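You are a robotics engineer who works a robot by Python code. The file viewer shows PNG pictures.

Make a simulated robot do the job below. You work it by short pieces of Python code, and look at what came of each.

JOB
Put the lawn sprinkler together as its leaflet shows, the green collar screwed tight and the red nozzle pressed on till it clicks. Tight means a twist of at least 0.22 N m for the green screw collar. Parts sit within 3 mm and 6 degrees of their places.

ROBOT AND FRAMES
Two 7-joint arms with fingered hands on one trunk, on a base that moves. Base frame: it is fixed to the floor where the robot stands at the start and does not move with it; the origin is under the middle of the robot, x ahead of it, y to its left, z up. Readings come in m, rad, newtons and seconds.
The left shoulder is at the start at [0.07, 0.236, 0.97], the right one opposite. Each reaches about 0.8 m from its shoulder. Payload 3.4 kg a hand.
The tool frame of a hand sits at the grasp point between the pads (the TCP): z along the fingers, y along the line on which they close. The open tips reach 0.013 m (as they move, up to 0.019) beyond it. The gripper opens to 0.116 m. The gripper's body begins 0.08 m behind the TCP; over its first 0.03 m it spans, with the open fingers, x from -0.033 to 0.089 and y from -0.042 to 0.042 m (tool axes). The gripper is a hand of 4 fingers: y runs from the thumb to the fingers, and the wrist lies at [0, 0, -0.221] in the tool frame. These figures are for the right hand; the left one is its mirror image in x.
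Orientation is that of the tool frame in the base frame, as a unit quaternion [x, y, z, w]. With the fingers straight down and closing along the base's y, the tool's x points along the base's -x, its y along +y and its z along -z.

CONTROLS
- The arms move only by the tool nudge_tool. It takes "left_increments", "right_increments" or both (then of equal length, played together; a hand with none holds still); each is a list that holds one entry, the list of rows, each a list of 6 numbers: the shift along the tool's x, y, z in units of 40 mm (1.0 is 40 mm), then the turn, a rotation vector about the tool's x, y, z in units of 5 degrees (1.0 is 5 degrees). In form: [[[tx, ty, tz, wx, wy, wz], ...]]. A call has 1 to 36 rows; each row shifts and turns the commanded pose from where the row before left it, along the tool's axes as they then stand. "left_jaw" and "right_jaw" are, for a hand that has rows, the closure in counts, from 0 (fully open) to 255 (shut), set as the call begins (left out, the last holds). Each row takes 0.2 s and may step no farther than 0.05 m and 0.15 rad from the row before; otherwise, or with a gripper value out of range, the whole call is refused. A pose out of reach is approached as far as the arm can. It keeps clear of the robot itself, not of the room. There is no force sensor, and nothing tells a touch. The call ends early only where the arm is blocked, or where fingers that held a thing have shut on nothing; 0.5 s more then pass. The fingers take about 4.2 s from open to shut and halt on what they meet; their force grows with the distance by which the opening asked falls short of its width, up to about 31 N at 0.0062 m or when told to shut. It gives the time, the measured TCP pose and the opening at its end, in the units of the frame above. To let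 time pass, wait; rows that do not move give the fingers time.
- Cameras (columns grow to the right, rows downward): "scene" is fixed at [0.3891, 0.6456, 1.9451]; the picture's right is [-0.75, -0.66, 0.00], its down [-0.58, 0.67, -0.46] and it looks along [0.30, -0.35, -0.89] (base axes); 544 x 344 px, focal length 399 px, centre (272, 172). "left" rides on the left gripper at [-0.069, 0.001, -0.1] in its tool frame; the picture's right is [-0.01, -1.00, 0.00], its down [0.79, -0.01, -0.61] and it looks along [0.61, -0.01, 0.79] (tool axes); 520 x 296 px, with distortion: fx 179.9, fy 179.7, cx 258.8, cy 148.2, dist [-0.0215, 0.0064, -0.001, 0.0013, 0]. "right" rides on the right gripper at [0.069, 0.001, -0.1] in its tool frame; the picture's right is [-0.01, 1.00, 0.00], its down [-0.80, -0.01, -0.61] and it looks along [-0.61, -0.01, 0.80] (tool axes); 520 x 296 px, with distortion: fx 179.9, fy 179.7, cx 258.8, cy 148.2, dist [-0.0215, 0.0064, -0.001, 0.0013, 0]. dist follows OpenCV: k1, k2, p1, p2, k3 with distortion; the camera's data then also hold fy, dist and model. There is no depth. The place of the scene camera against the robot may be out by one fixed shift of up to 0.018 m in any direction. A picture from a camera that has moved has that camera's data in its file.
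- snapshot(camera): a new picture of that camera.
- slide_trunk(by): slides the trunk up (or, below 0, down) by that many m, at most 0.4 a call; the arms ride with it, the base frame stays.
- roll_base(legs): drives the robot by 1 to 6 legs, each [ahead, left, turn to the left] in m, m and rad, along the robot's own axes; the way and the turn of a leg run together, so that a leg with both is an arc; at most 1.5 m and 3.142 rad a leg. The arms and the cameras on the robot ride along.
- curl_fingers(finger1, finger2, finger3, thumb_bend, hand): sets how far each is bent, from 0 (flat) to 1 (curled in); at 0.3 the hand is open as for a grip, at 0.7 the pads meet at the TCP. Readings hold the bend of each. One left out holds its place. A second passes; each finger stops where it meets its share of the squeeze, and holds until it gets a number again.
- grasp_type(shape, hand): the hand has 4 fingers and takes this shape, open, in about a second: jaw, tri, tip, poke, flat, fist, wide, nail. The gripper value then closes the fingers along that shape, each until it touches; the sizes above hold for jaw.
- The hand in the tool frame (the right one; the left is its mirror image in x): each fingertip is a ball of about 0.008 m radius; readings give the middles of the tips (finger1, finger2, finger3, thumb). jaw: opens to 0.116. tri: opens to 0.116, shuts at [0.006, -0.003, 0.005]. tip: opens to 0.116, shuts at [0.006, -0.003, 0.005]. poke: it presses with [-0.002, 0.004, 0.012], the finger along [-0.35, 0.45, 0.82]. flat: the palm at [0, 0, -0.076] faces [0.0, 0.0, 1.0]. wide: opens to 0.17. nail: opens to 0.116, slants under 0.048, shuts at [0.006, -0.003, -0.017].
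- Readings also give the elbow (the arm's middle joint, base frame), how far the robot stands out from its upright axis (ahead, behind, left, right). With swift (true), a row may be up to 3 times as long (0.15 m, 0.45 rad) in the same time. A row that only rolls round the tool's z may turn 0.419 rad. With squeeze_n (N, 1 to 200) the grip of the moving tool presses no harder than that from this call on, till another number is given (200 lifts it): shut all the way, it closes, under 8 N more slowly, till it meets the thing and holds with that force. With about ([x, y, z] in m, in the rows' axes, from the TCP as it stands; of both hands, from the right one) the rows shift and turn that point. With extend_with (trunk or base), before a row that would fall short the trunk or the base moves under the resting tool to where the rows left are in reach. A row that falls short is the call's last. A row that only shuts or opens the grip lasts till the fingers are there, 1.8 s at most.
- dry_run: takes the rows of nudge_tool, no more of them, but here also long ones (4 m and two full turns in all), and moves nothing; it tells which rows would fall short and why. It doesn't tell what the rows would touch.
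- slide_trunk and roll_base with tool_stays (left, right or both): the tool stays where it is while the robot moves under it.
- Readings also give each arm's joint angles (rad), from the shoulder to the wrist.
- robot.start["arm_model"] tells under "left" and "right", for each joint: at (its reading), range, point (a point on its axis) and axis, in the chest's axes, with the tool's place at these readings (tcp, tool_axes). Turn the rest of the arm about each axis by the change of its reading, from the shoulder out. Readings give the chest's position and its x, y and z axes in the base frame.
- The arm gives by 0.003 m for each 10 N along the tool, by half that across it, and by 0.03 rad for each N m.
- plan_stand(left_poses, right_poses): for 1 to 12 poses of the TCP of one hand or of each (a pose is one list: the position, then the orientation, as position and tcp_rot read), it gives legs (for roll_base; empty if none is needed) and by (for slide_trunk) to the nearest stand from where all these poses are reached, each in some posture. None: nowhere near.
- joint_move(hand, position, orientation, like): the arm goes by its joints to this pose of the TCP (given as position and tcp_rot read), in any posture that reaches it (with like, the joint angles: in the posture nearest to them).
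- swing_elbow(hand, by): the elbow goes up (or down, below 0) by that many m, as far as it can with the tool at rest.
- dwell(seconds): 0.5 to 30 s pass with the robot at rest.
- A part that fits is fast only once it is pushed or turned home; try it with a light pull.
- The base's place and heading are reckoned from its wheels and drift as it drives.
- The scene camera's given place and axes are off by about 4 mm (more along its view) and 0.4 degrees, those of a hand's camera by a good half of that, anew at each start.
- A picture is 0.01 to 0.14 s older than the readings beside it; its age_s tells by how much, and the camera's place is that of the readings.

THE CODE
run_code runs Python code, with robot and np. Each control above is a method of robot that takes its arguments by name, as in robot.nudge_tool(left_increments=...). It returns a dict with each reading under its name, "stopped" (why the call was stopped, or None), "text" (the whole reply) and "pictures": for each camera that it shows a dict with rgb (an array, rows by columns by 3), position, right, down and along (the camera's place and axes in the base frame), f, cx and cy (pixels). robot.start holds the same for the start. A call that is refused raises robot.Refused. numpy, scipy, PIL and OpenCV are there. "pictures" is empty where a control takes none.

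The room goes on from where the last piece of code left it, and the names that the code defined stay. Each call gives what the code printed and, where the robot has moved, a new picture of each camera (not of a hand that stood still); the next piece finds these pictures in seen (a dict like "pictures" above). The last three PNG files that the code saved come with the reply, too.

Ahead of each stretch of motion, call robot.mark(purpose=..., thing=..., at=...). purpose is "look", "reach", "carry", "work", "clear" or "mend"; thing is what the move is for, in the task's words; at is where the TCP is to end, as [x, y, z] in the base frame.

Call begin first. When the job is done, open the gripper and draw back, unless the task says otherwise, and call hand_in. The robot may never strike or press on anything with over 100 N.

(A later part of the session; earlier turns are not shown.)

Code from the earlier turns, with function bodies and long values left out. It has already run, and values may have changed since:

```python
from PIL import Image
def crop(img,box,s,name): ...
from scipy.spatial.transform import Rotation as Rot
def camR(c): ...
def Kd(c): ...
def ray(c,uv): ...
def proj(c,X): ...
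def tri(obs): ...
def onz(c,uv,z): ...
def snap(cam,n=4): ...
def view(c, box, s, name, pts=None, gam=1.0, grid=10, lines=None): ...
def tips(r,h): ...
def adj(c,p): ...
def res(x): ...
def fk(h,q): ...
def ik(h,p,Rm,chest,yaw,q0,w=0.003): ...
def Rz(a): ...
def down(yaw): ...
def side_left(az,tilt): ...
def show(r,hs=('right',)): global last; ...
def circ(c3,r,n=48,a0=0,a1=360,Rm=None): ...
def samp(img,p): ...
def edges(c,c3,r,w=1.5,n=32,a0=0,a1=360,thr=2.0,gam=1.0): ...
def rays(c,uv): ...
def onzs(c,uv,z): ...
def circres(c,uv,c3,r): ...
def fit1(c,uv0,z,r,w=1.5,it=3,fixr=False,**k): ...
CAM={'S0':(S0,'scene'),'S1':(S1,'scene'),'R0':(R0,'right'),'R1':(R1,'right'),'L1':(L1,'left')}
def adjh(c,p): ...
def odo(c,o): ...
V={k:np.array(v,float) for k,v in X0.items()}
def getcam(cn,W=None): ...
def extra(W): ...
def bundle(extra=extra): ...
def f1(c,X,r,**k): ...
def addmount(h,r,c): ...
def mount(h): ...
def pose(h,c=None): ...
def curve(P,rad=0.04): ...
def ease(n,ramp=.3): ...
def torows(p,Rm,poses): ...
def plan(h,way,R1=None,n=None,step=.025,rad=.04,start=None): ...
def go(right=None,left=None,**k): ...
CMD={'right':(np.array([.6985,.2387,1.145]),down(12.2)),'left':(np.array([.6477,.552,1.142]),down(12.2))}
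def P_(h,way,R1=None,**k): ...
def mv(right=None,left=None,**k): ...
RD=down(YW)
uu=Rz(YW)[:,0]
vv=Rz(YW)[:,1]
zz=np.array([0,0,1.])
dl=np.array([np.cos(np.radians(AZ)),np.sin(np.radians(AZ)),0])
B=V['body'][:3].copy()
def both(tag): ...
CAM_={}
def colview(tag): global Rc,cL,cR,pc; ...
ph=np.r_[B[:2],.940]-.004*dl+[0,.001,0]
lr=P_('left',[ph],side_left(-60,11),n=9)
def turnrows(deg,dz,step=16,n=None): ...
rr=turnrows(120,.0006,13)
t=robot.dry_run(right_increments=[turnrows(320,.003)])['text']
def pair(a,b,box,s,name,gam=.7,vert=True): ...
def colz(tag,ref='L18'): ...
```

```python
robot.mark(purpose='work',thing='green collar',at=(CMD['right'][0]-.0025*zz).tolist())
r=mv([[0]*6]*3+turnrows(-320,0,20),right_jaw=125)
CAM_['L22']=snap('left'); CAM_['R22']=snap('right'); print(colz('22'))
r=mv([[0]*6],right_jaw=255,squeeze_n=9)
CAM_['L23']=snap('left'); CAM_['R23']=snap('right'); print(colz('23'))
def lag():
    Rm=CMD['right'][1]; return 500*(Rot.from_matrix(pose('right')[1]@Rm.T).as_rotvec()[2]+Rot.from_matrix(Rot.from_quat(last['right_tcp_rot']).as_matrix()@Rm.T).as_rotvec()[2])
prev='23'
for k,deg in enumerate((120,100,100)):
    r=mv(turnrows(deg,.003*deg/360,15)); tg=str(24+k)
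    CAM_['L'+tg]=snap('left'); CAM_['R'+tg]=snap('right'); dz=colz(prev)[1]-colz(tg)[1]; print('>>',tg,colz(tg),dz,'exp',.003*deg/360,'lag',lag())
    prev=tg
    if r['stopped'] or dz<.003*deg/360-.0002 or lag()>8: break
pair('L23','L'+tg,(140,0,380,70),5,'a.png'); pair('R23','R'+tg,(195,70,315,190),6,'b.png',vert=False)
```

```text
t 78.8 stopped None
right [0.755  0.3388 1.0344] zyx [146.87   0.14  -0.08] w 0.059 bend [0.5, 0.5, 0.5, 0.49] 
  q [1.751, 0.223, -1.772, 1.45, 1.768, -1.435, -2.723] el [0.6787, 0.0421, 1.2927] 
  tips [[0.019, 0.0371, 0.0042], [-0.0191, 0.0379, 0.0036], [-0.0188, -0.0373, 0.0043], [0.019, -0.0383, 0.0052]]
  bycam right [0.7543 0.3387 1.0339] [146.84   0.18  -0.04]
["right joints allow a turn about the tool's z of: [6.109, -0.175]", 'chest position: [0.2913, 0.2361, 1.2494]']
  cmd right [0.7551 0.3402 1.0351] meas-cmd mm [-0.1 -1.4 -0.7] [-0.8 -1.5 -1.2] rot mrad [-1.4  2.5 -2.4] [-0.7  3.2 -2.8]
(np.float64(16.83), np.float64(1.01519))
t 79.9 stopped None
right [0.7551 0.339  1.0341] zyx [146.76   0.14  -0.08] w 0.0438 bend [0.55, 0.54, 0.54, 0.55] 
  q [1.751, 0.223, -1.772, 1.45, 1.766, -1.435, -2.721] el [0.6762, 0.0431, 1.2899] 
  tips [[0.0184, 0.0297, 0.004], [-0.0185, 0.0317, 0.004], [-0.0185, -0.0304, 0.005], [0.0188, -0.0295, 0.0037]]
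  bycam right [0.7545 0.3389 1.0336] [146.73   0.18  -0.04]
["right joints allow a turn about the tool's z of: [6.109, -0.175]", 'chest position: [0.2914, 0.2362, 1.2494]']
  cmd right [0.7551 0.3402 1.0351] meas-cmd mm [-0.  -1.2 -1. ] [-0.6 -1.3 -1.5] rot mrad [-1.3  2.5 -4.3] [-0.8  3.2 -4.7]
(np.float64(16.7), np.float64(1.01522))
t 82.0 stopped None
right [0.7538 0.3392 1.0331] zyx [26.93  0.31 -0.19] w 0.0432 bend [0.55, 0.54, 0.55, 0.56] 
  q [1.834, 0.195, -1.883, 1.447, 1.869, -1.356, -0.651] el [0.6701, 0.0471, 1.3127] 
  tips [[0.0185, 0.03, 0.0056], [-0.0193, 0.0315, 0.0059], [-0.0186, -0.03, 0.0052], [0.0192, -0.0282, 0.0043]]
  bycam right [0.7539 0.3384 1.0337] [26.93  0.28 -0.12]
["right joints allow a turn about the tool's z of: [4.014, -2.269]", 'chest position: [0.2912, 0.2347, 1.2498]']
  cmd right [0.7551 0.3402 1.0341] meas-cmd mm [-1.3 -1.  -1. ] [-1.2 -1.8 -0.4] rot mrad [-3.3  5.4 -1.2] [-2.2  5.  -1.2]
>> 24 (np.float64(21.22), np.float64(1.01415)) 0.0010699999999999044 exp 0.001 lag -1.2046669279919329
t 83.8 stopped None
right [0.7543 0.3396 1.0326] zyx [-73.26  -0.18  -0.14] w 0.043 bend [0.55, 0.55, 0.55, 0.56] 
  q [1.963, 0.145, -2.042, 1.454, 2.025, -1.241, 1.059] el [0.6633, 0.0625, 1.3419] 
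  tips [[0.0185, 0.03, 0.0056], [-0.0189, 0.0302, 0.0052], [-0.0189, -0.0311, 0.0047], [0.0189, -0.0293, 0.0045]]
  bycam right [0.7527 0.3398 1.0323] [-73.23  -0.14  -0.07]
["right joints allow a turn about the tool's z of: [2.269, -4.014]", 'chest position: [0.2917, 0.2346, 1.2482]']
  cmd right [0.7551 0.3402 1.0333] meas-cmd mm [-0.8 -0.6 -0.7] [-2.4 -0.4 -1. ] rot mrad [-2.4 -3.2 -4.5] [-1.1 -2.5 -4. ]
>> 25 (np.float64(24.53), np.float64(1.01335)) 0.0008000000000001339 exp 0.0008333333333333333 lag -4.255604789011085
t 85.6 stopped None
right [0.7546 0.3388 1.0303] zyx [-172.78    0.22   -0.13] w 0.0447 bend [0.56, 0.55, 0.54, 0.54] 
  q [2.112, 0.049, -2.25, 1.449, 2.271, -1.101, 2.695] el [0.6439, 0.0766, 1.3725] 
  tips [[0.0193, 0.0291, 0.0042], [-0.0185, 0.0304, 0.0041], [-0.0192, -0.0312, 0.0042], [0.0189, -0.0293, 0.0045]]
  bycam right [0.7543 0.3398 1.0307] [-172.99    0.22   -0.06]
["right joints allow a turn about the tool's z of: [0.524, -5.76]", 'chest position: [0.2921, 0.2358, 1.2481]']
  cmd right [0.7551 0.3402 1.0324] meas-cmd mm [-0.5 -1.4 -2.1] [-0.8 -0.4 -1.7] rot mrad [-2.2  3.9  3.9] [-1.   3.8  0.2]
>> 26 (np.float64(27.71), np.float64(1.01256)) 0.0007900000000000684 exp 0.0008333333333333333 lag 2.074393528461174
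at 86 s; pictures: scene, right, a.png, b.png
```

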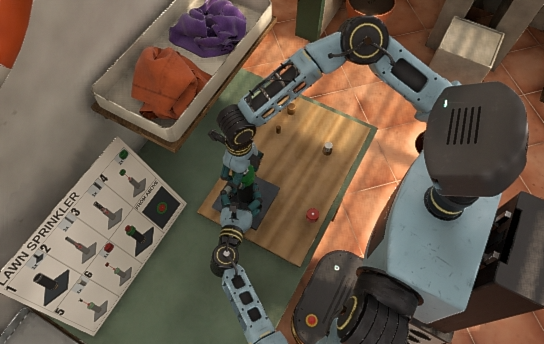

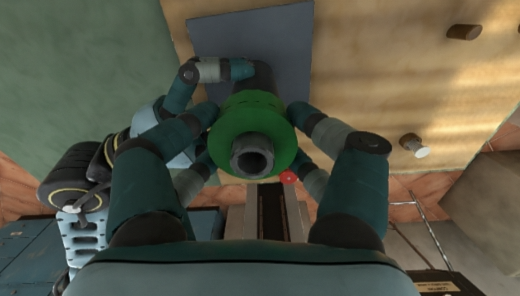

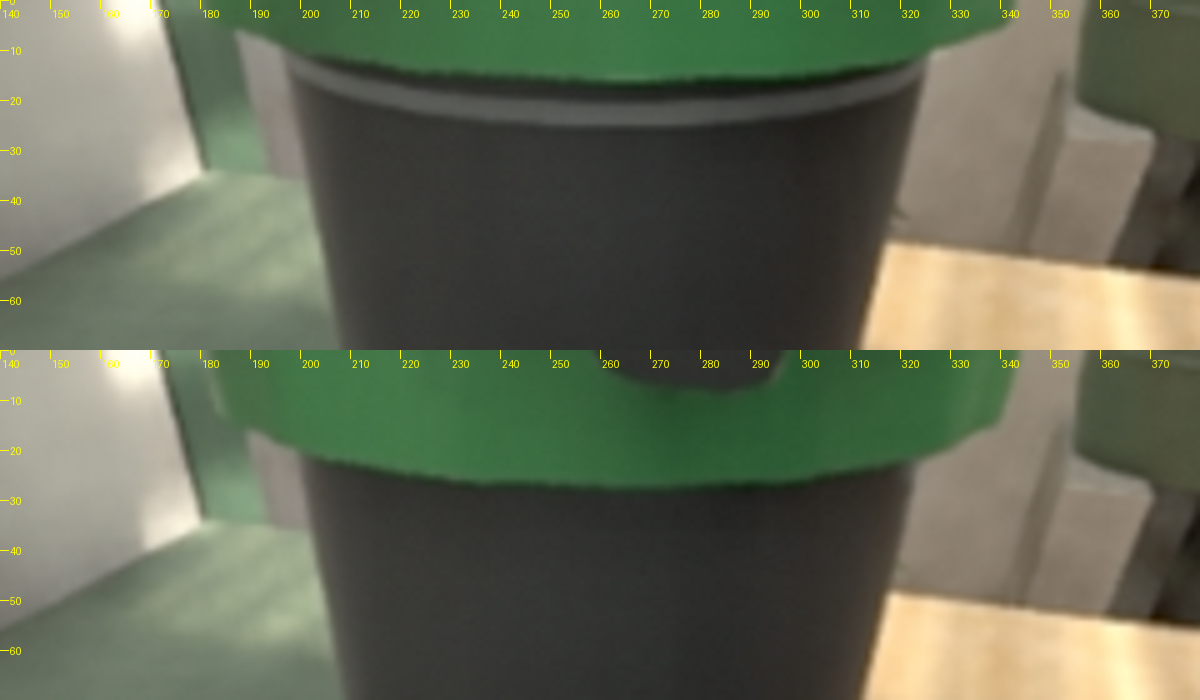

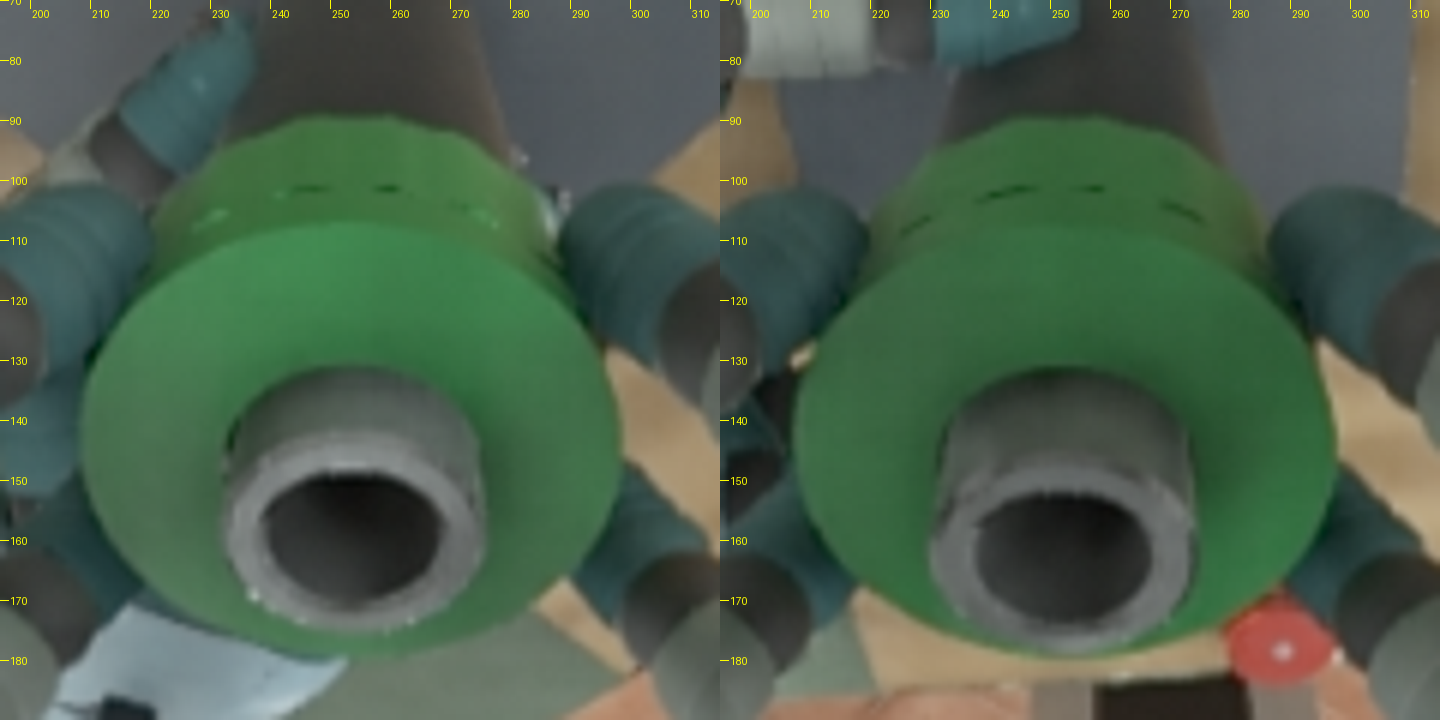

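```python
robot.mark(purpose='work',thing='green collar',at=(CMD['right'][0]-.001*zz).tolist())
r=mv([[0]*6]*3+turnrows(-320,-.001,20),right_jaw=125)
r=mv([[0]*6],right_jaw=255,squeeze_n=9)
CAM_['L27']=snap('left'); CAM_['R27']=snap('right'); print(colz('27'),lag())
prev='27'
for k,deg in enumerate((80,80,80,80)):
    r=mv(turnrows(deg,.003*deg/360,14)); tg=str(28+k)
    CAM_['L'+tg]=snap('left'); CAM_['R'+tg]=snap('right'); dz=colz(prev)[1]-colz(tg)[1]; print('>>',tg,colz(tg),dz,'exp',.003*deg/360,'lag',lag())
    prev=tg
    if r['stopped'] or dz<.003*deg/360-.00015 or lag()>6: break
pair('L27','L'+tg,(140,0,380,70),5,'a.png'); pair('R27','R'+tg,(195,70,315,190),6,'b.png',vert=False)
```

```text
t 90.5 stopped None
right [0.7561 0.3378 1.0327] zyx [147.26   0.03  -0.11] w 0.0594 bend [0.5, 0.5, 0.49, 0.49] 
  q [1.74, 0.222, -1.763, 1.45, 1.752, -1.443, -2.726] el [0.6787, 0.0453, 1.289] 
  tips [[0.0185, 0.0382, 0.0043], [-0.0192, 0.0379, 0.0044], [-0.0197, -0.0381, 0.0042], [0.0193, -0.0379, 0.0045]]
  bycam right [0.7549 0.3397 1.0329] [147.37   0.06  -0.17]
["right joints allow a turn about the tool's z of: [6.109, -0.175]", 'chest position: [0.2918, 0.2356, 1.2482]']
  cmd right [0.7551 0.3402 1.0334] meas-cmd mm [ 1.  -2.4 -0.7] [-0.2 -0.5 -0.5] rot mrad [-1.9  0.6  4.5] [-3.   1.1  6.5]
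t 91.9 stopped None
right [0.7562 0.338  1.0324] zyx [147.23   0.17  -0.19] w 0.0428 bend [0.56, 0.55, 0.55, 0.55] 
  q [1.74, 0.222, -1.763, 1.45, 1.752, -1.442, -2.723] el [0.6787, 0.0453, 1.289] 
  tips [[0.0192, 0.0284, 0.0039], [-0.0192, 0.03, 0.0042], [-0.0193, -0.0298, 0.0048], [0.0188, -0.0274, 0.004]]
  bycam right [0.755  0.3398 1.0326] [147.23   0.05  -0.15]
["right joints allow a turn about the tool's z of: [6.109, -0.175]", 'chest position: [0.2919, 0.2357, 1.2482]']
  cmd right [0.7551 0.3402 1.0334] meas-cmd mm [ 1.1 -2.2 -1. ] [-0.1 -0.4 -0.8] rot mrad [-3.3  3.1  4. ] [-2.6  0.9  4. ]
(np.float64(28.07), np.float64(1.01247)) 4.005091320167042
t 93.6 stopped None
right [0.7544 0.3375 1.0317] zyx [66.84  0.25 -0.03] w 0.0428 bend [0.56, 0.55, 0.55, 0.55] 
  q [1.792, 0.211, -1.833, 1.45, 1.82, -1.389, -1.337] el [0.677, 0.0448, 1.3019] 
  tips [[0.0192, 0.0284, 0.0039], [-0.0192, 0.03, 0.0042], [-0.0193, -0.0298, 0.0048], [0.0188, -0.0274, 0.004]]
  bycam right [0.7546 0.3381 1.0321] [66.96  0.36 -0.17]
["right joints allow a turn about the tool's z of: [4.712, -1.571]", 'chest position: [0.2916, 0.2355, 1.2485]']
  cmd right [0.7551 0.3402 1.0328] meas-cmd mm [-0.7 -2.7 -1.1] [-0.6 -2.1 -0.6] rot mrad [-0.5  4.4 -2.8] [-3.   6.3 -0.7]
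>> 28 (np.float64(30.73), np.float64(1.0118)) 0.0006699999999999484 exp 0.0006666666666666666 lag -1.723329685526829
t 95.2 stopped None
right [0.7541 0.3386 1.0302] zyx [-13.09   0.23   0.03] w 0.0428 bend [0.56, 0.55, 0.55, 0.55] 
  q [1.873, 0.185, -1.934, 1.45, 1.916, -1.316, 0.037] el [0.6705, 0.0502, 1.3196] 
  tips [[0.0192, 0.0284, 0.0039], [-0.0192, 0.03, 0.0042], [-0.0193, -0.0298, 0.0048], [0.0188, -0.0274, 0.004]]
  bycam right [0.7525 0.3384 1.0306] [-12.98   0.38  -0.02]
["right joints allow a turn about the tool's z of: [3.316, -2.967]", 'chest position: [0.2903, 0.2348, 1.2489]']
  cmd right [0.7551 0.3402 1.0321] meas-cmd mm [-1.  -1.6 -1.9] [-2.6 -1.8 -1.5] rot mrad [ 0.5  4.  -1.5] [-0.4  6.6  0.4]
>> 29 (np.float64(33.14), np.float64(1.01118)) 0.0006200000000000649 exp 0.0006666666666666666 lag -0.5370336951439153
t 96.8 stopped None
right [0.7558 0.339  1.03  ] zyx [-92.92   0.16   0.  ] w 0.0429 bend [0.56, 0.55, 0.55, 0.55] 
  q [1.97, 0.14, -2.061, 1.452, 2.044, -1.223, 1.395] el [0.6627, 0.0622, 1.3462] 
  tips [[0.0192, 0.0284, 0.0039], [-0.0193, 0.0296, 0.0042], [-0.0193, -0.0298, 0.0048], [0.0188, -0.0274, 0.004]]
  bycam right [0.7526 0.3403 1.0306] [-92.93   0.08   0.04]
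["right joints allow a turn about the tool's z of: [1.92, -4.363]", 'chest position: [0.2907, 0.2351, 1.2494]']
  cmd right [0.7551 0.3402 1.0314] meas-cmd mm [ 0.7 -1.2 -1.4] [-2.5  0.1 -0.8] rot mrad [0.1 2.8 1.5] [0.7 1.5 1.2]
>> 30 (np.float64(35.92), np.float64(1.01045)) 0.0007299999999998974 exp 0.0006666666666666666 lag 1.3418478412836587
t 98.5 stopped None
right [0.7558 0.3383 1.0298] zyx [-173.12    0.12    0.11] w 0.0429 bend [0.56, 0.55, 0.55, 0.55] 
  q [2.101, 0.056, -2.239, 1.454, 2.251, -1.101, 2.709] el [0.6452, 0.0752, 1.3722] 
  tips [[0.0188, 0.0278, 0.004], [-0.0187, 0.0284, 0.0036], [-0.0193, -0.0298, 0.0048], [0.0188, -0.0274, 0.004]]
  bycam right [0.7552 0.3395 1.03  ] [-173.05    0.1     0.21]
["right joints allow a turn about the tool's z of: [0.524, -5.76]", 'chest position: [0.2924, 0.2354, 1.2489]']
  cmd right [0.7551 0.3402 1.0308] meas-cmd mm [ 0.7 -1.9 -1. ] [ 0.1 -0.7 -0.8] rot mrad [ 1.9  2.1 -2.1] [ 3.6  1.7 -0.9]
>> 31 (np.float64(38.38), np.float64(1.00979)) 0.000660000000000105 exp 0.0006666666666666666 lag -1.5036346490633639
at 98 s; pictures: scene, a.png, b.png
```

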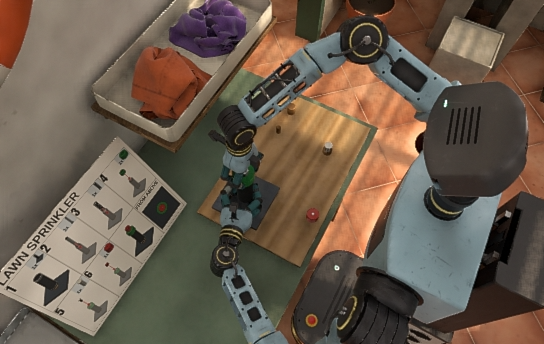

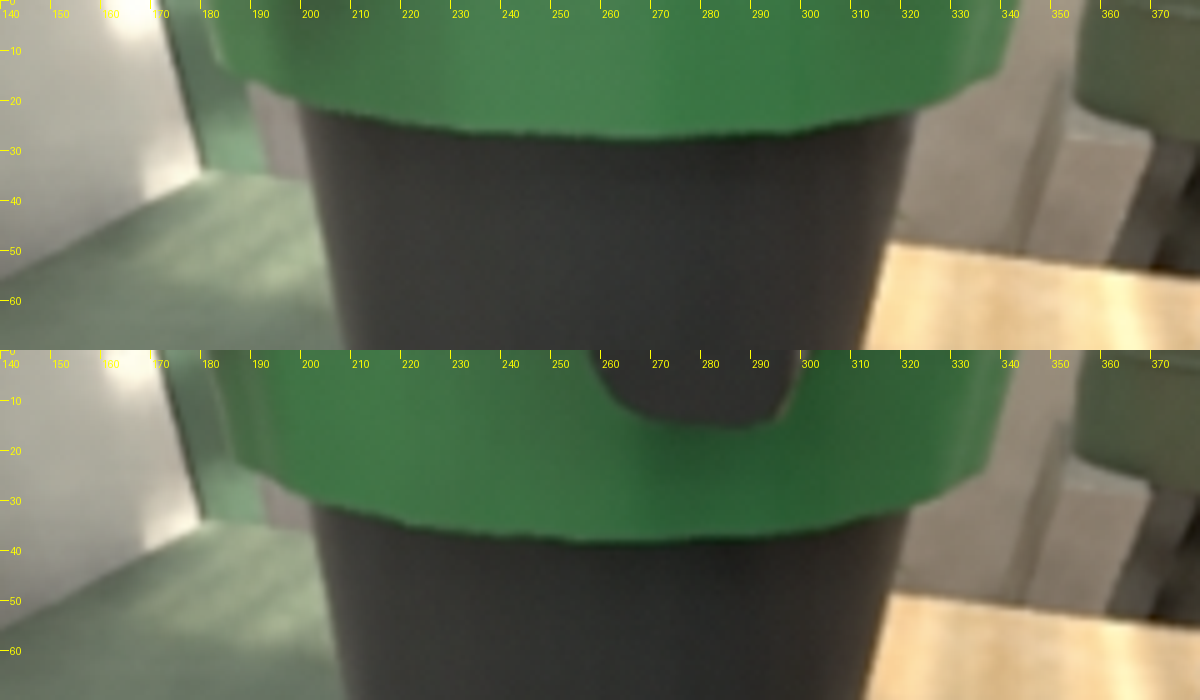

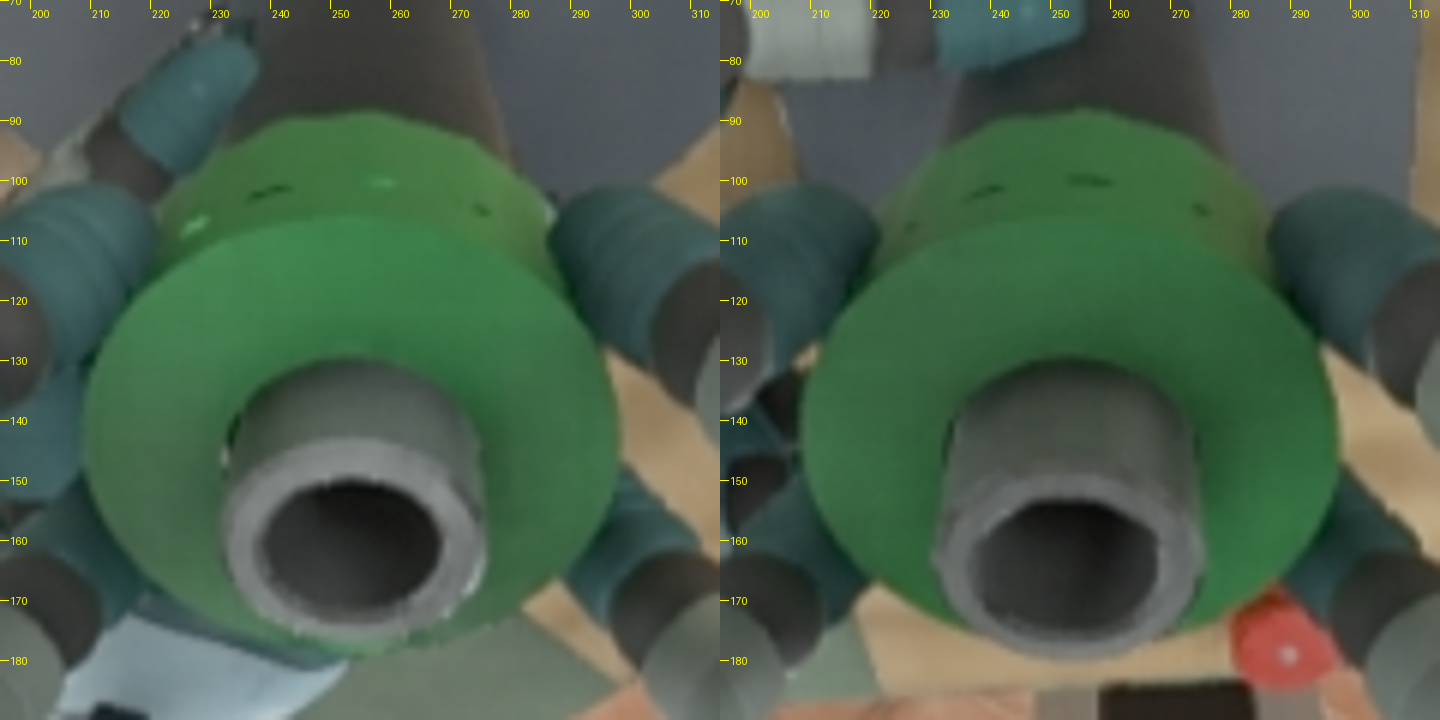

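```python
robot.mark(purpose='work',thing='green collar',at=(CMD['right'][0]-.001*zz).tolist())
r=mv([[0]*6]*3+turnrows(-320,0,20),right_jaw=125)
r=mv([[0]*6],right_jaw=255,squeeze_n=9)
CAM_['L32']=snap('left'); CAM_['R32']=snap('right'); print(colz('32'),lag())
prev='32'
for k,deg in enumerate((80,60,60,60,60)):
    r=mv(turnrows(deg,.003*deg/360,14)); tg=str(33+k)
    CAM_['L'+tg]=snap('left'); CAM_['R'+tg]=snap('right'); dz=colz(prev)[1]-colz(tg)[1]; print('>>',tg,colz(tg),dz,'exp',.003*deg/360,'lag',lag())
    prev=tg
    if r['stopped'] or dz<.003*deg/360-.00013 or lag()>6: break
pair('L32','L'+tg,(140,0,380,70),5,'a.png'); pair('R32','R'+tg,(195,70,315,190),6,'b.png',vert=False)
```

```text
t 103.4 stopped None
right [0.7558 0.3383 1.0301] zyx [147.23   0.14  -0.08] w 0.0594 bend [0.5, 0.5, 0.5, 0.49] 
  q [1.723, 0.225, -1.749, 1.452, 1.733, -1.449, -2.724] el [0.6779, 0.0442, 1.2843] 
  tips [[0.0194, 0.0374, 0.0044], [-0.0191, 0.038, 0.0042], [-0.019, -0.0379, 0.0044], [0.0176, -0.038, 0.0041]]
  bycam right [0.7552 0.3394 1.0297] [147.21   0.12  -0.11]
["right joints allow a turn about the tool's z of: [6.109, -0.175]", 'chest position: [0.2923, 0.2351, 1.2492]']
  cmd right [0.7551 0.3402 1.0308] meas-cmd mm [ 0.7 -1.9 -0.7] [ 0.1 -0.8 -1. ] rot mrad [-1.4  2.5  4. ] [-1.9  2.   3.7]
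t 104.8 stopped None
right [0.7559 0.3387 1.0301] zyx [147.12   0.14  -0.08] w 0.0438 bend [0.56, 0.55, 0.55, 0.55] 
  q [1.723, 0.225, -1.749, 1.452, 1.735, -1.449, -2.723] el [0.6779, 0.0442, 1.2843] 
  tips [[0.0189, 0.0294, 0.0032], [-0.0187, 0.03, 0.0041], [-0.0195, -0.0297, 0.0048], [0.0178, -0.0288, 0.0038]]
  bycam right [0.7554 0.3397 1.0297] [147.13   0.12  -0.06]
["right joints allow a turn about the tool's z of: [6.109, -0.175]", 'chest position: [0.2924, 0.2353, 1.2492]']
  cmd right [0.7551 0.3402 1.0308] meas-cmd mm [ 0.8 -1.5 -0.7] [ 0.3 -0.5 -1.1] rot mrad [-1.3  2.5  2. ] [-1.1  2.1  2.3]
(np.float64(38.93), np.float64(1.00964)) 2.153320031939596
t 106.5 stopped None
right [0.7551 0.337  1.0297] zyx [66.9   0.32  0.06] w 0.0436 bend [0.56, 0.55, 0.55, 0.55] 
  q [1.791, 0.215, -1.833, 1.454, 1.817, -1.386, -1.335] el [0.6757, 0.0442, 1.3034] 
  tips [[0.0189, 0.0294, 0.0032], [-0.0186, 0.0303, 0.0052], [-0.0195, -0.0297, 0.0048], [0.0178, -0.0288, 0.0038]]
  bycam right [0.7554 0.338  1.0294] [66.93  0.34  0.13]
["right joints allow a turn about the tool's z of: [4.712, -1.571]", 'chest position: [0.2917, 0.2352, 1.249]']
  cmd right [0.7551 0.3402 1.0301] meas-cmd mm [-0.  -3.2 -0.4] [ 0.3 -2.2 -0.7] rot mrad [ 1.1  5.5 -1.7] [ 2.2  6.  -1.2]
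>> 33 (np.float64(41.16), np.float64(1.00903)) 0.0006099999999999994 exp 0.0006666666666666666 lag -1.4406392267354322
t 107.9 stopped None
right [0.7547 0.3388 1.0286] zyx [ 7.34  0.22 -0.13] w 0.0436 bend [0.56, 0.55, 0.55, 0.55] 
  q [1.838, 0.195, -1.897, 1.454, 1.871, -1.342, -0.304] el [0.6743, 0.0487, 1.3132] 
  tips [[0.0189, 0.0294, 0.0032], [-0.0186, 0.0303, 0.0052], [-0.0195, -0.0297, 0.0048], [0.0178, -0.0288, 0.0038]]
  bycam right [0.7535 0.3388 1.0296] [ 7.33  0.16 -0.22]
["right joints allow a turn about the tool's z of: [3.665, -2.618]", 'chest position: [0.2917, 0.2356, 1.2503]']
  cmd right [0.7551 0.3402 1.0296] meas-cmd mm [-0.4 -1.4 -1. ] [-1.6 -1.4 -0. ] rot mrad [-2.2  3.9  5.9] [-3.9  2.8  5.7]
>> 34 (np.float64(42.76), np.float64(1.00859)) 0.00043999999999999595 exp 0.0005 lag 5.809732594683666
t 109.3 stopped None
right [0.754  0.3398 1.0298] zyx [-51.69   0.2   -0.16] w 0.0427 bend [0.57, 0.54, 0.54, 0.55] 
  q [1.901, 0.166, -1.974, 1.449, 1.951, -1.288, 0.707] el [0.6667, 0.054, 1.3263] 
  tips [[0.0191, 0.0269, 0.0045], [-0.0188, 0.0311, 0.0052], [-0.0195, -0.0297, 0.0048], [0.0196, -0.0281, 0.0044]]
  bycam right [0.7528 0.3414 1.0287] [-51.66   0.2   -0.17]
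["right joints allow a turn about the tool's z of: [2.618, -3.665]", 'chest position: [0.2915, 0.2361, 1.249]']
  cmd right [0.7551 0.3402 1.0291] meas-cmd mm [-1.1 -0.4  0.7] [-2.3  1.2 -0.4] rot mrad [-2.7  3.6 22.8] [-2.9  3.5 23.5]
>> 35 (np.float64(43.49), np.float64(1.00838)) 0.00021000000000004349 exp 0.0005 lag 23.11223359561452
at 109 s; pictures: scene, right, a.png, b.png
```

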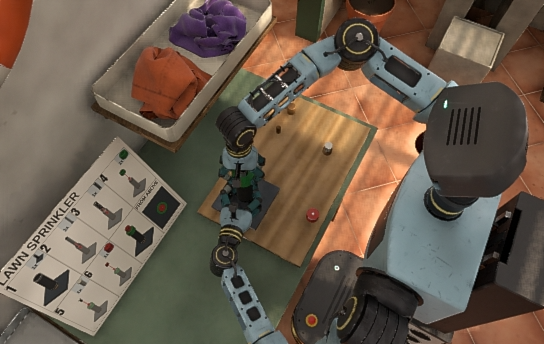

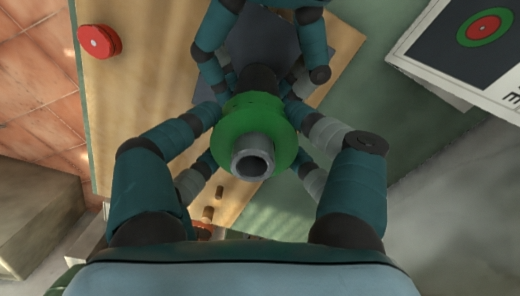

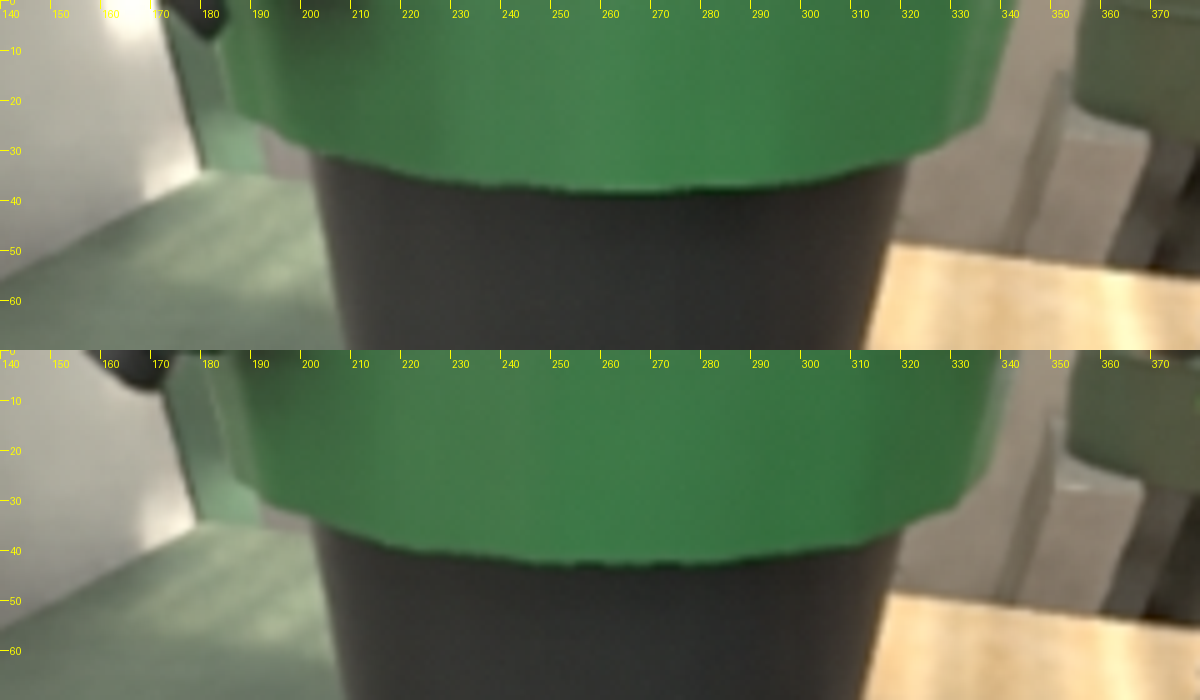

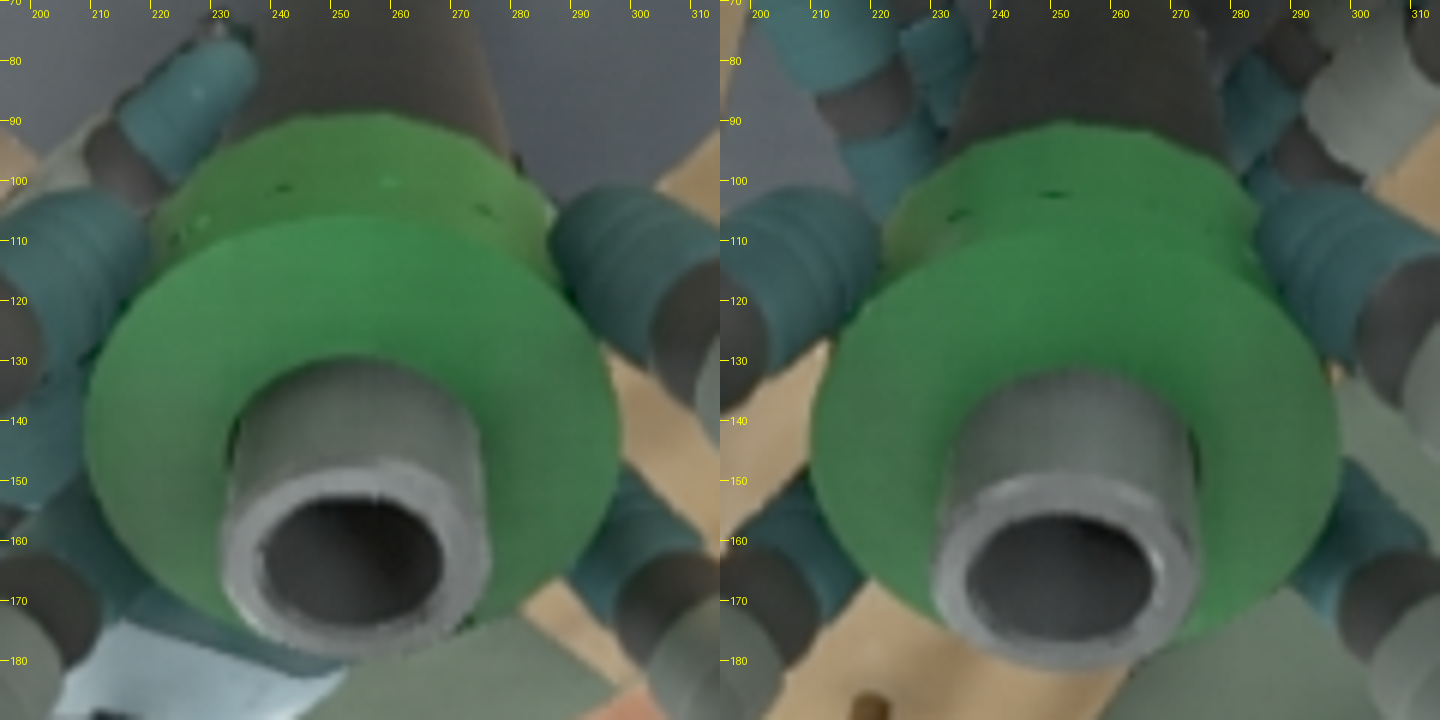

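```python
pair('L32','L35',(60,60,520,280),2.5,'a.png')
CAM_['S35']=snap('scene'); CAM_['S2']=CAM['S2'][0]
pair('S2','S35',(200,155,290,245),7,'b.png',vert=False)
print(last['left_position'],Rot.from_matrix(Rot.from_quat(last['left_tcp_rot']).as_matrix()@CMD['left'][1].T).as_rotvec(),last['left_fingertips'])
cR=adjh(CAM_['R35'],V['right']); N=np.array([.573,.2548,.8853])
pts=np.vstack([circ(N,.0186,24),circ([*N[:2],.8635],.0186,24)])
view(cR,(60,10,140,75),7,'/tmp/1.bmp',pts=proj(cR,pts)); view(CAM_['L18'],(440,170,520,235),7,'/tmp/2.bmp',pts=proj(CAM_['L18'],pts))
Image.fromarray(np.hstack([np.array(Image.open('/tmp/%d.bmp'%i)) for i in(1,2)])).save('c.png')
```

```text
[0.7516, 0.3422, 0.9408] [-0.0042 -0.0011 -0.0065] [[-0.019, 0.029, 0.0043], [0.0189, 0.0286, 0.0043], [0.0185, -0.0281, 0.0033], [-0.0177, -0.0278, 0.0045]]
at 109 s; pictures: a.png, b.png, c.png
```

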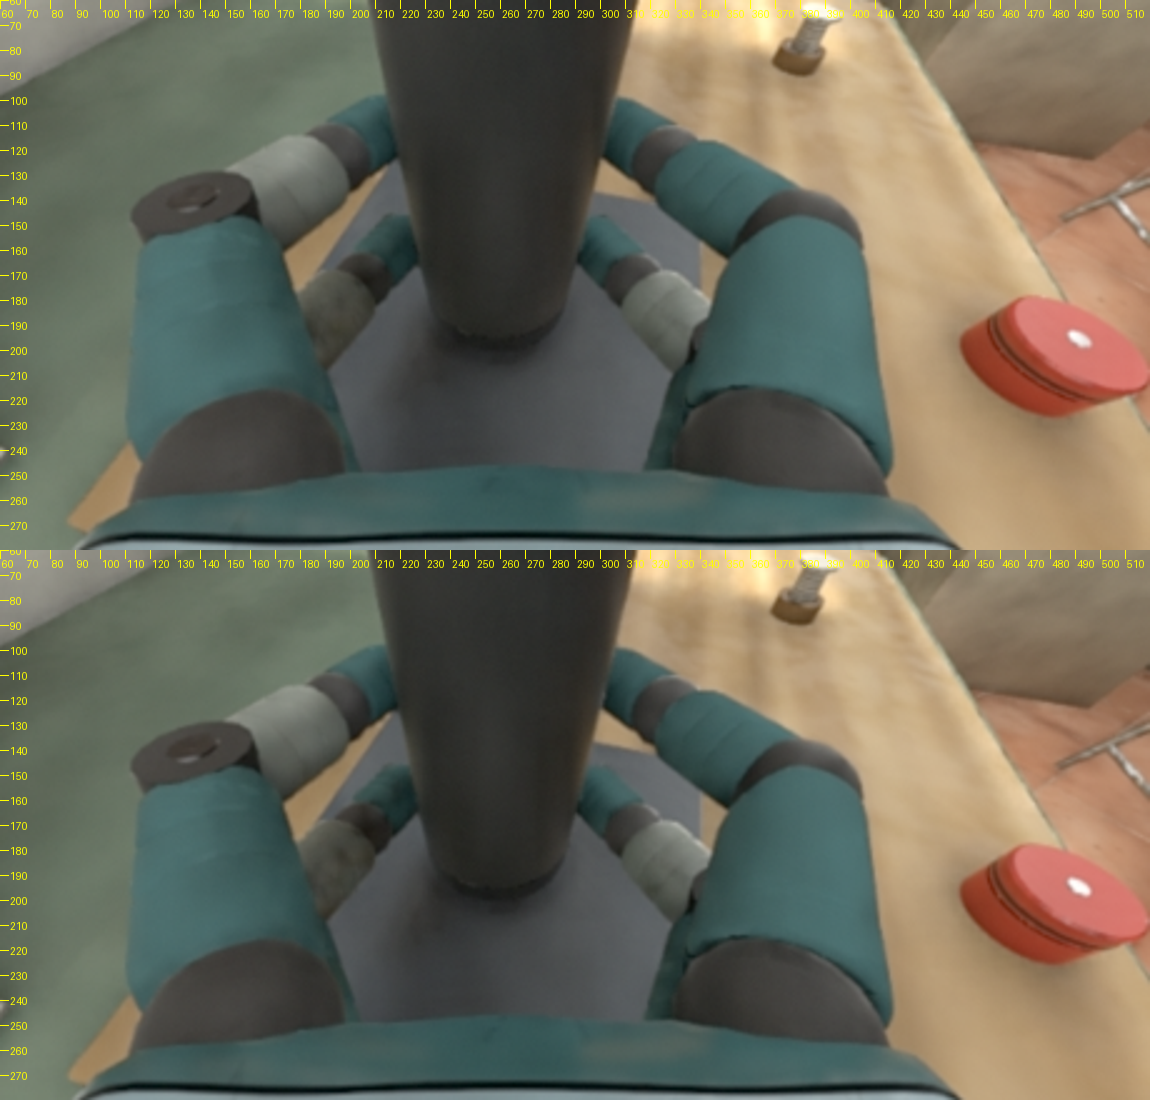

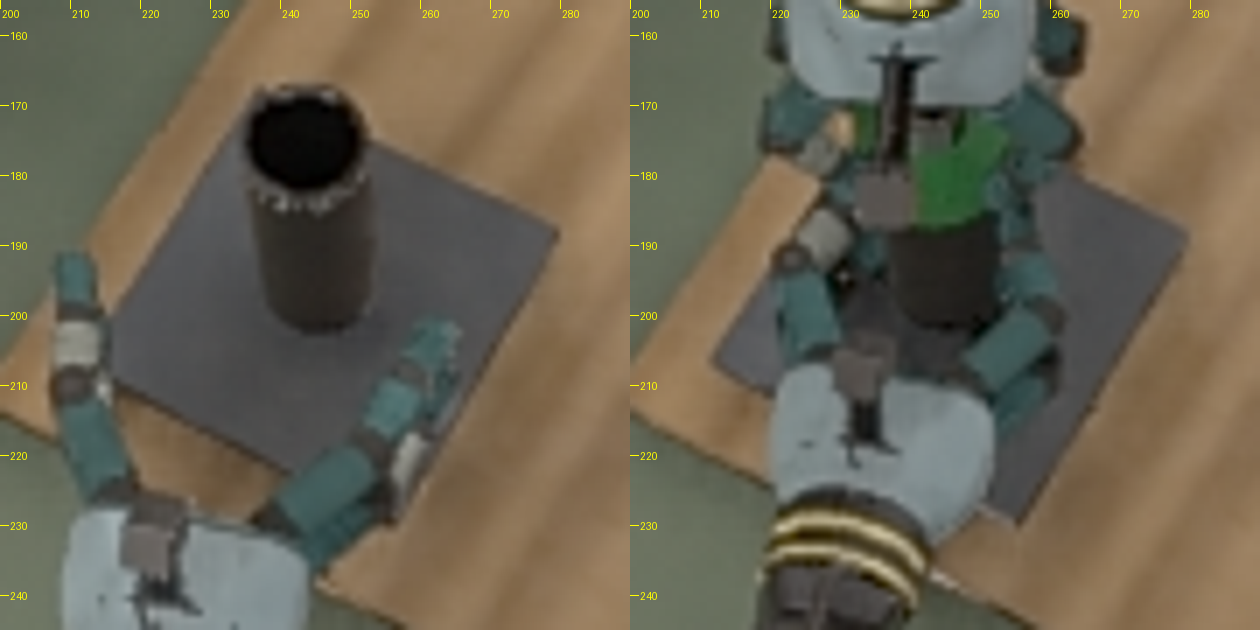

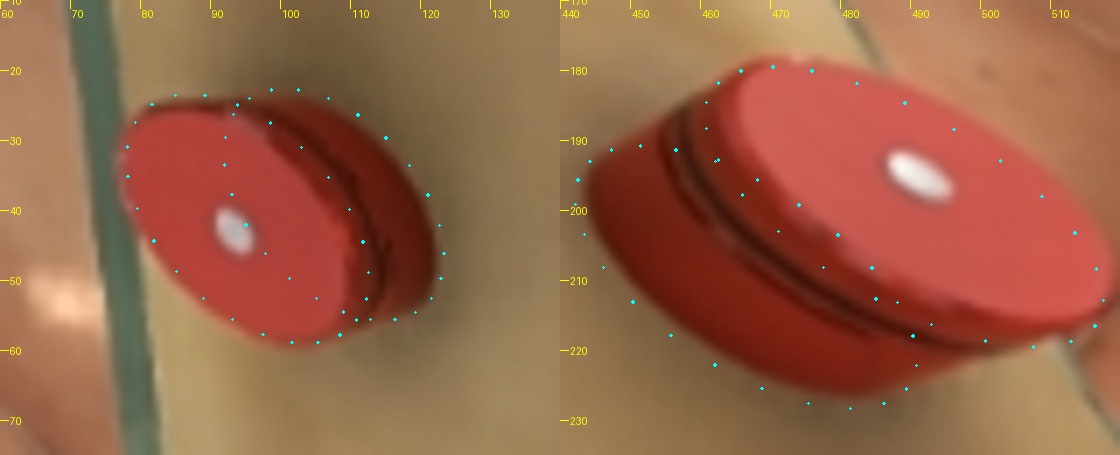

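```python
robot.mark(purpose='clear',thing='green collar',at=(CMD['right'][0]+.06*zz).tolist())
r=mv([[0]*6],right_jaw=125)
CAM_['L36']=snap('left'); print(colz('36'),lag())
F=np.array([.675,.0503,.9024])
pf=F+[-.0003,.001,0]+.019*uu; pf[2]=.935
robot.mark(purpose='reach',thing='white filter',at=[float(pf[0]),float(pf[1]),.895])
p=CMD['right'][0]
rr=P_('right',[p+.075*zz,p+.075*zz+.25*(np.r_[pf[:2],p[2]]-p),pf+.045*zz,pf],RD,n=18,rad=.03)
t=robot.dry_run(right_increments=[rr])['text']; print(t)
if t.startswith('every'):
    r=mv(rr)
    cR=adjh(snap('right'),V['right']); pc,Rc=pose('right')
    try:
        c2,r_,n_=f1(cR,F,.012,w=3); inT=Rc.T@(c2-pc); print(c2,r_,n_,inT)
    except Exception as e: print(e); c2=F
    pts=np.vstack([circ(c2,.012,32),circ([*c2[:2],.8635],.015,32)])
    view(cR,(200,50,310,150),9,'a.png',pts=proj(cR,pts),gam=.8)
```

```text
t 110.9 stopped None
right [0.7552 0.3376 1.0297] zyx [-52.82   0.1   -0.21] w 0.0595 bend [0.49, 0.49, 0.5, 0.49] 
  q [1.902, 0.169, -1.977, 1.45, 1.951, -1.288, 0.724] el [0.6724, 0.054, 1.3268] 
  tips [[0.019, 0.0386, 0.0043], [-0.0186, 0.0381, 0.0053], [-0.0177, -0.0372, 0.0039], [0.0191, -0.0386, 0.0035]]
  bycam right [0.7552 0.3386 1.0286] [-52.75   0.18  -0.23]
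["right joints allow a turn about the tool's z of: [2.618, -3.665]", 'chest position: [0.2926, 0.2357, 1.2498]']
  cmd right [0.7551 0.3402 1.0291] meas-cmd mm [ 0.1 -2.6  0.6] [ 0.1 -1.6 -0.5] rot mrad [-3.6  1.8  3.1] [-4.1  3.1  4.4]
(np.float64(43.68), np.float64(1.00833)) 3.7343615176668403
every row is in reach
right fingertips at the last pose, as now bent (base frame): [[0.667, 0.087, 0.931], [0.704, 0.095, 0.93], [0.72, 0.022, 0.931], [0.683, 0.012, 0.931]]
t 115.6 stopped None
right [0.693  0.0541 0.9353] zyx [11.93  0.34 -0.04] w 0.0595 bend [0.49, 0.49, 0.5, 0.49] 
  q [1.796, 1.26, -2.14, 2.257, 1.396, -1.257, -0.56] el [0.5671, -0.2096, 1.2545] 
  tips [[0.019, 0.0386, 0.0043], [-0.0186, 0.0381, 0.0053], [-0.0177, -0.0372, 0.0039], [0.0191, -0.0386, 0.0035]]
  bycam right [0.6926 0.054  0.9344] [11.96  0.29 -0.07]
["right joints allow a turn about the tool's z of: [3.491, -2.443]", 'chest position: [0.2923, 0.2337, 1.2478]']
  cmd right [0.6933 0.0553 0.935 ] meas-cmd mm [-0.3 -1.2  0.3] [-0.7 -1.3 -0.6] rot mrad [-0.6  6.  -4.6] [-1.2  5.1 -4.2]
[0.6738 0.0492 0.9024] 0.0117 30 [ 0.0192 -0.0008  0.0321]
at 116 s; pictures: scene, right, a.png
```

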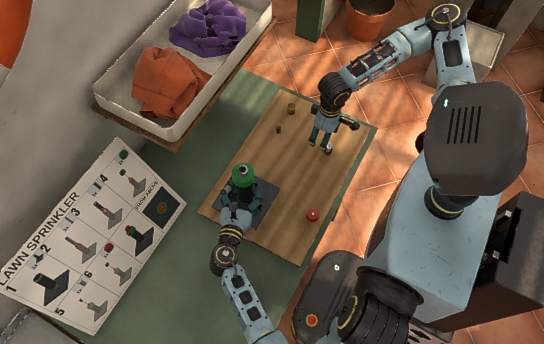

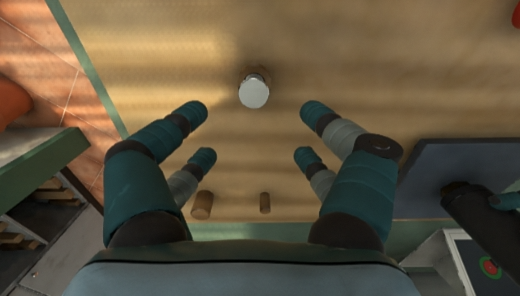

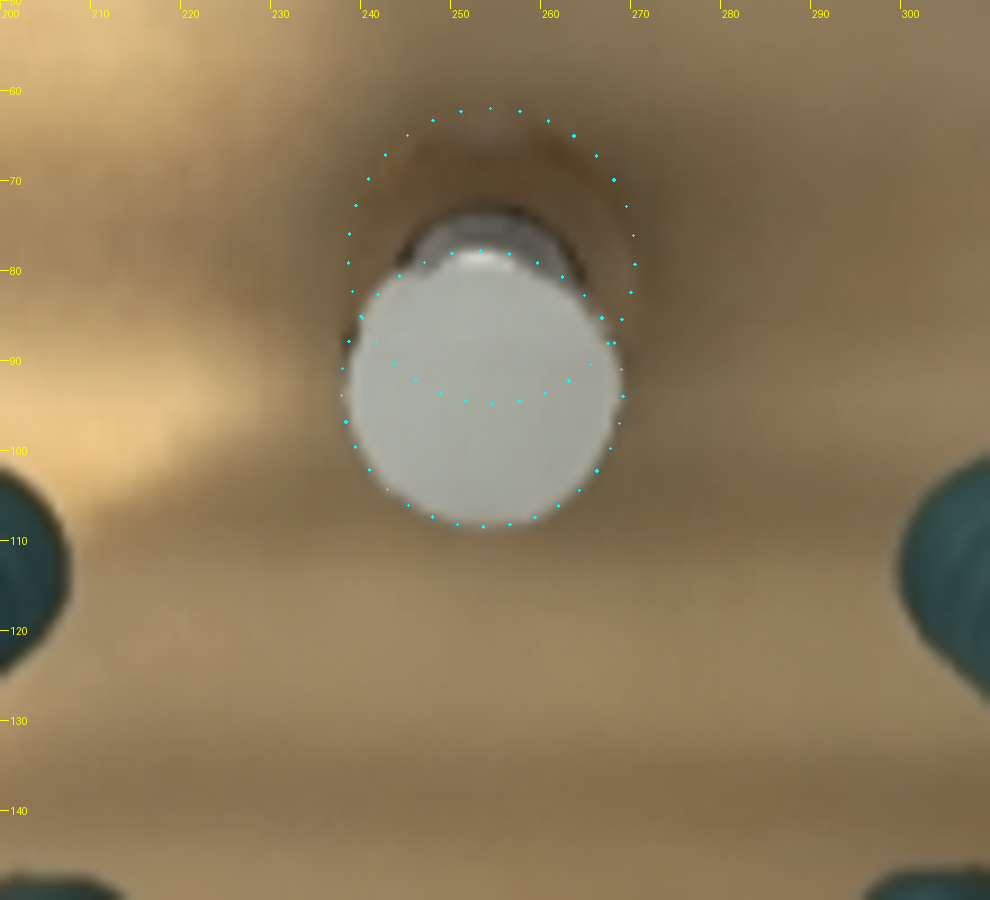

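```python
p=CMD['right'][0]-.0011*vv+.0002*uu; p[2]=.8953
r=mv(P_('right',[p],n=5),right_jaw=180)
cR=adjh(snap('right'),V['right']); pc,Rc=pose('right')
c3,r_,n_=f1(cR,c2,.0118,w=3); inT=Rc.T@(c3-pc); print(c3,r_,n_,inT)
if n_>20 and abs(inT[0]-.019)<.0013 and abs(inT[1])<.002:
    r=mv([[0]*6],right_jaw=255,squeeze_n=8)
    cR=adjh(snap('right'),V['right']); pc,Rc=pose('right')
    c3,r_,n_=f1(cR,c3,.0118,w=3); inT=Rc.T@(c3-pc); print(c3,r_,n_,inT)
CAM_['R38']=cR; CAM_['L38']=snap('left')
pts=np.vstack([circ(c3,.0118,32),circ([*c3[:2],.8635],.015,32)])
view(cR,(200,60,310,170),8,'a.png',pts=proj(cR,pts),gam=.8)
view(CAM_['L38'],(330,20,430,100),9,'b.png',gam=.8)
```

```text
t 117.1 stopped None
right [0.6953 0.0532 0.8947] zyx [11.93  0.34 -0.04] w 0.034 bend [0.59, 0.59, 0.59, 0.59] 
  q [1.696, 1.211, -2.173, 2.196, 1.312, -1.157, -0.539] el [0.5777, -0.198, 1.2495] 
  tips [[0.0197, 0.0253, 0.004], [-0.0188, 0.0236, 0.0055], [-0.0188, -0.025, 0.0039], [0.0188, -0.0238, 0.0047]]
  bycam right [0.6936 0.0536 0.895 ] [11.95  0.41 -0.05]
["right joints allow a turn about the tool's z of: [3.491, -2.443]", 'chest position: [0.2923, 0.2337, 1.2478]']
  cmd right [0.6937 0.0543 0.8953] meas-cmd mm [ 1.6 -1.1 -0.6] [-0.1 -0.7 -0.3] rot mrad [-0.6  6.  -4.6] [-0.9  7.1 -4.3]
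[0.674  0.0496 0.9024] 0.0118 30 [ 0.02    0.0002 -0.0073]
t 118.9 stopped None
right [0.6954 0.0531 0.8947] zyx [11.93  0.34 -0.04] w 0.0081 bend [0.65, 0.71, 0.71, 0.66] 
  q [1.696, 1.211, -2.173, 2.196, 1.311, -1.157, -0.539] el [0.5777, -0.198, 1.2495] 
  tips [[0.0185, 0.0154, 0.0043], [-0.0189, 0.0066, 0.0037], [-0.0195, -0.0063, 0.004], [0.0178, -0.0116, 0.0039]]
  bycam right [0.6937 0.0535 0.895 ] [11.96  0.4  -0.07]
["right joints allow a turn about the tool's z of: [3.491, -2.443]", 'chest position: [0.2924, 0.2337, 1.2478]']
  cmd right [0.6937 0.0543 0.8953] meas-cmd mm [ 1.7 -1.2 -0.6] [-0.  -0.8 -0.3] rot mrad [-0.6  6.  -4.6] [-1.3  6.9 -4.3]
[0.6734 0.0506 0.9024] 0.012 25 [ 0.0205  0.0014 -0.0073]
at 119 s; pictures: scene, right, a.png, b.png
```

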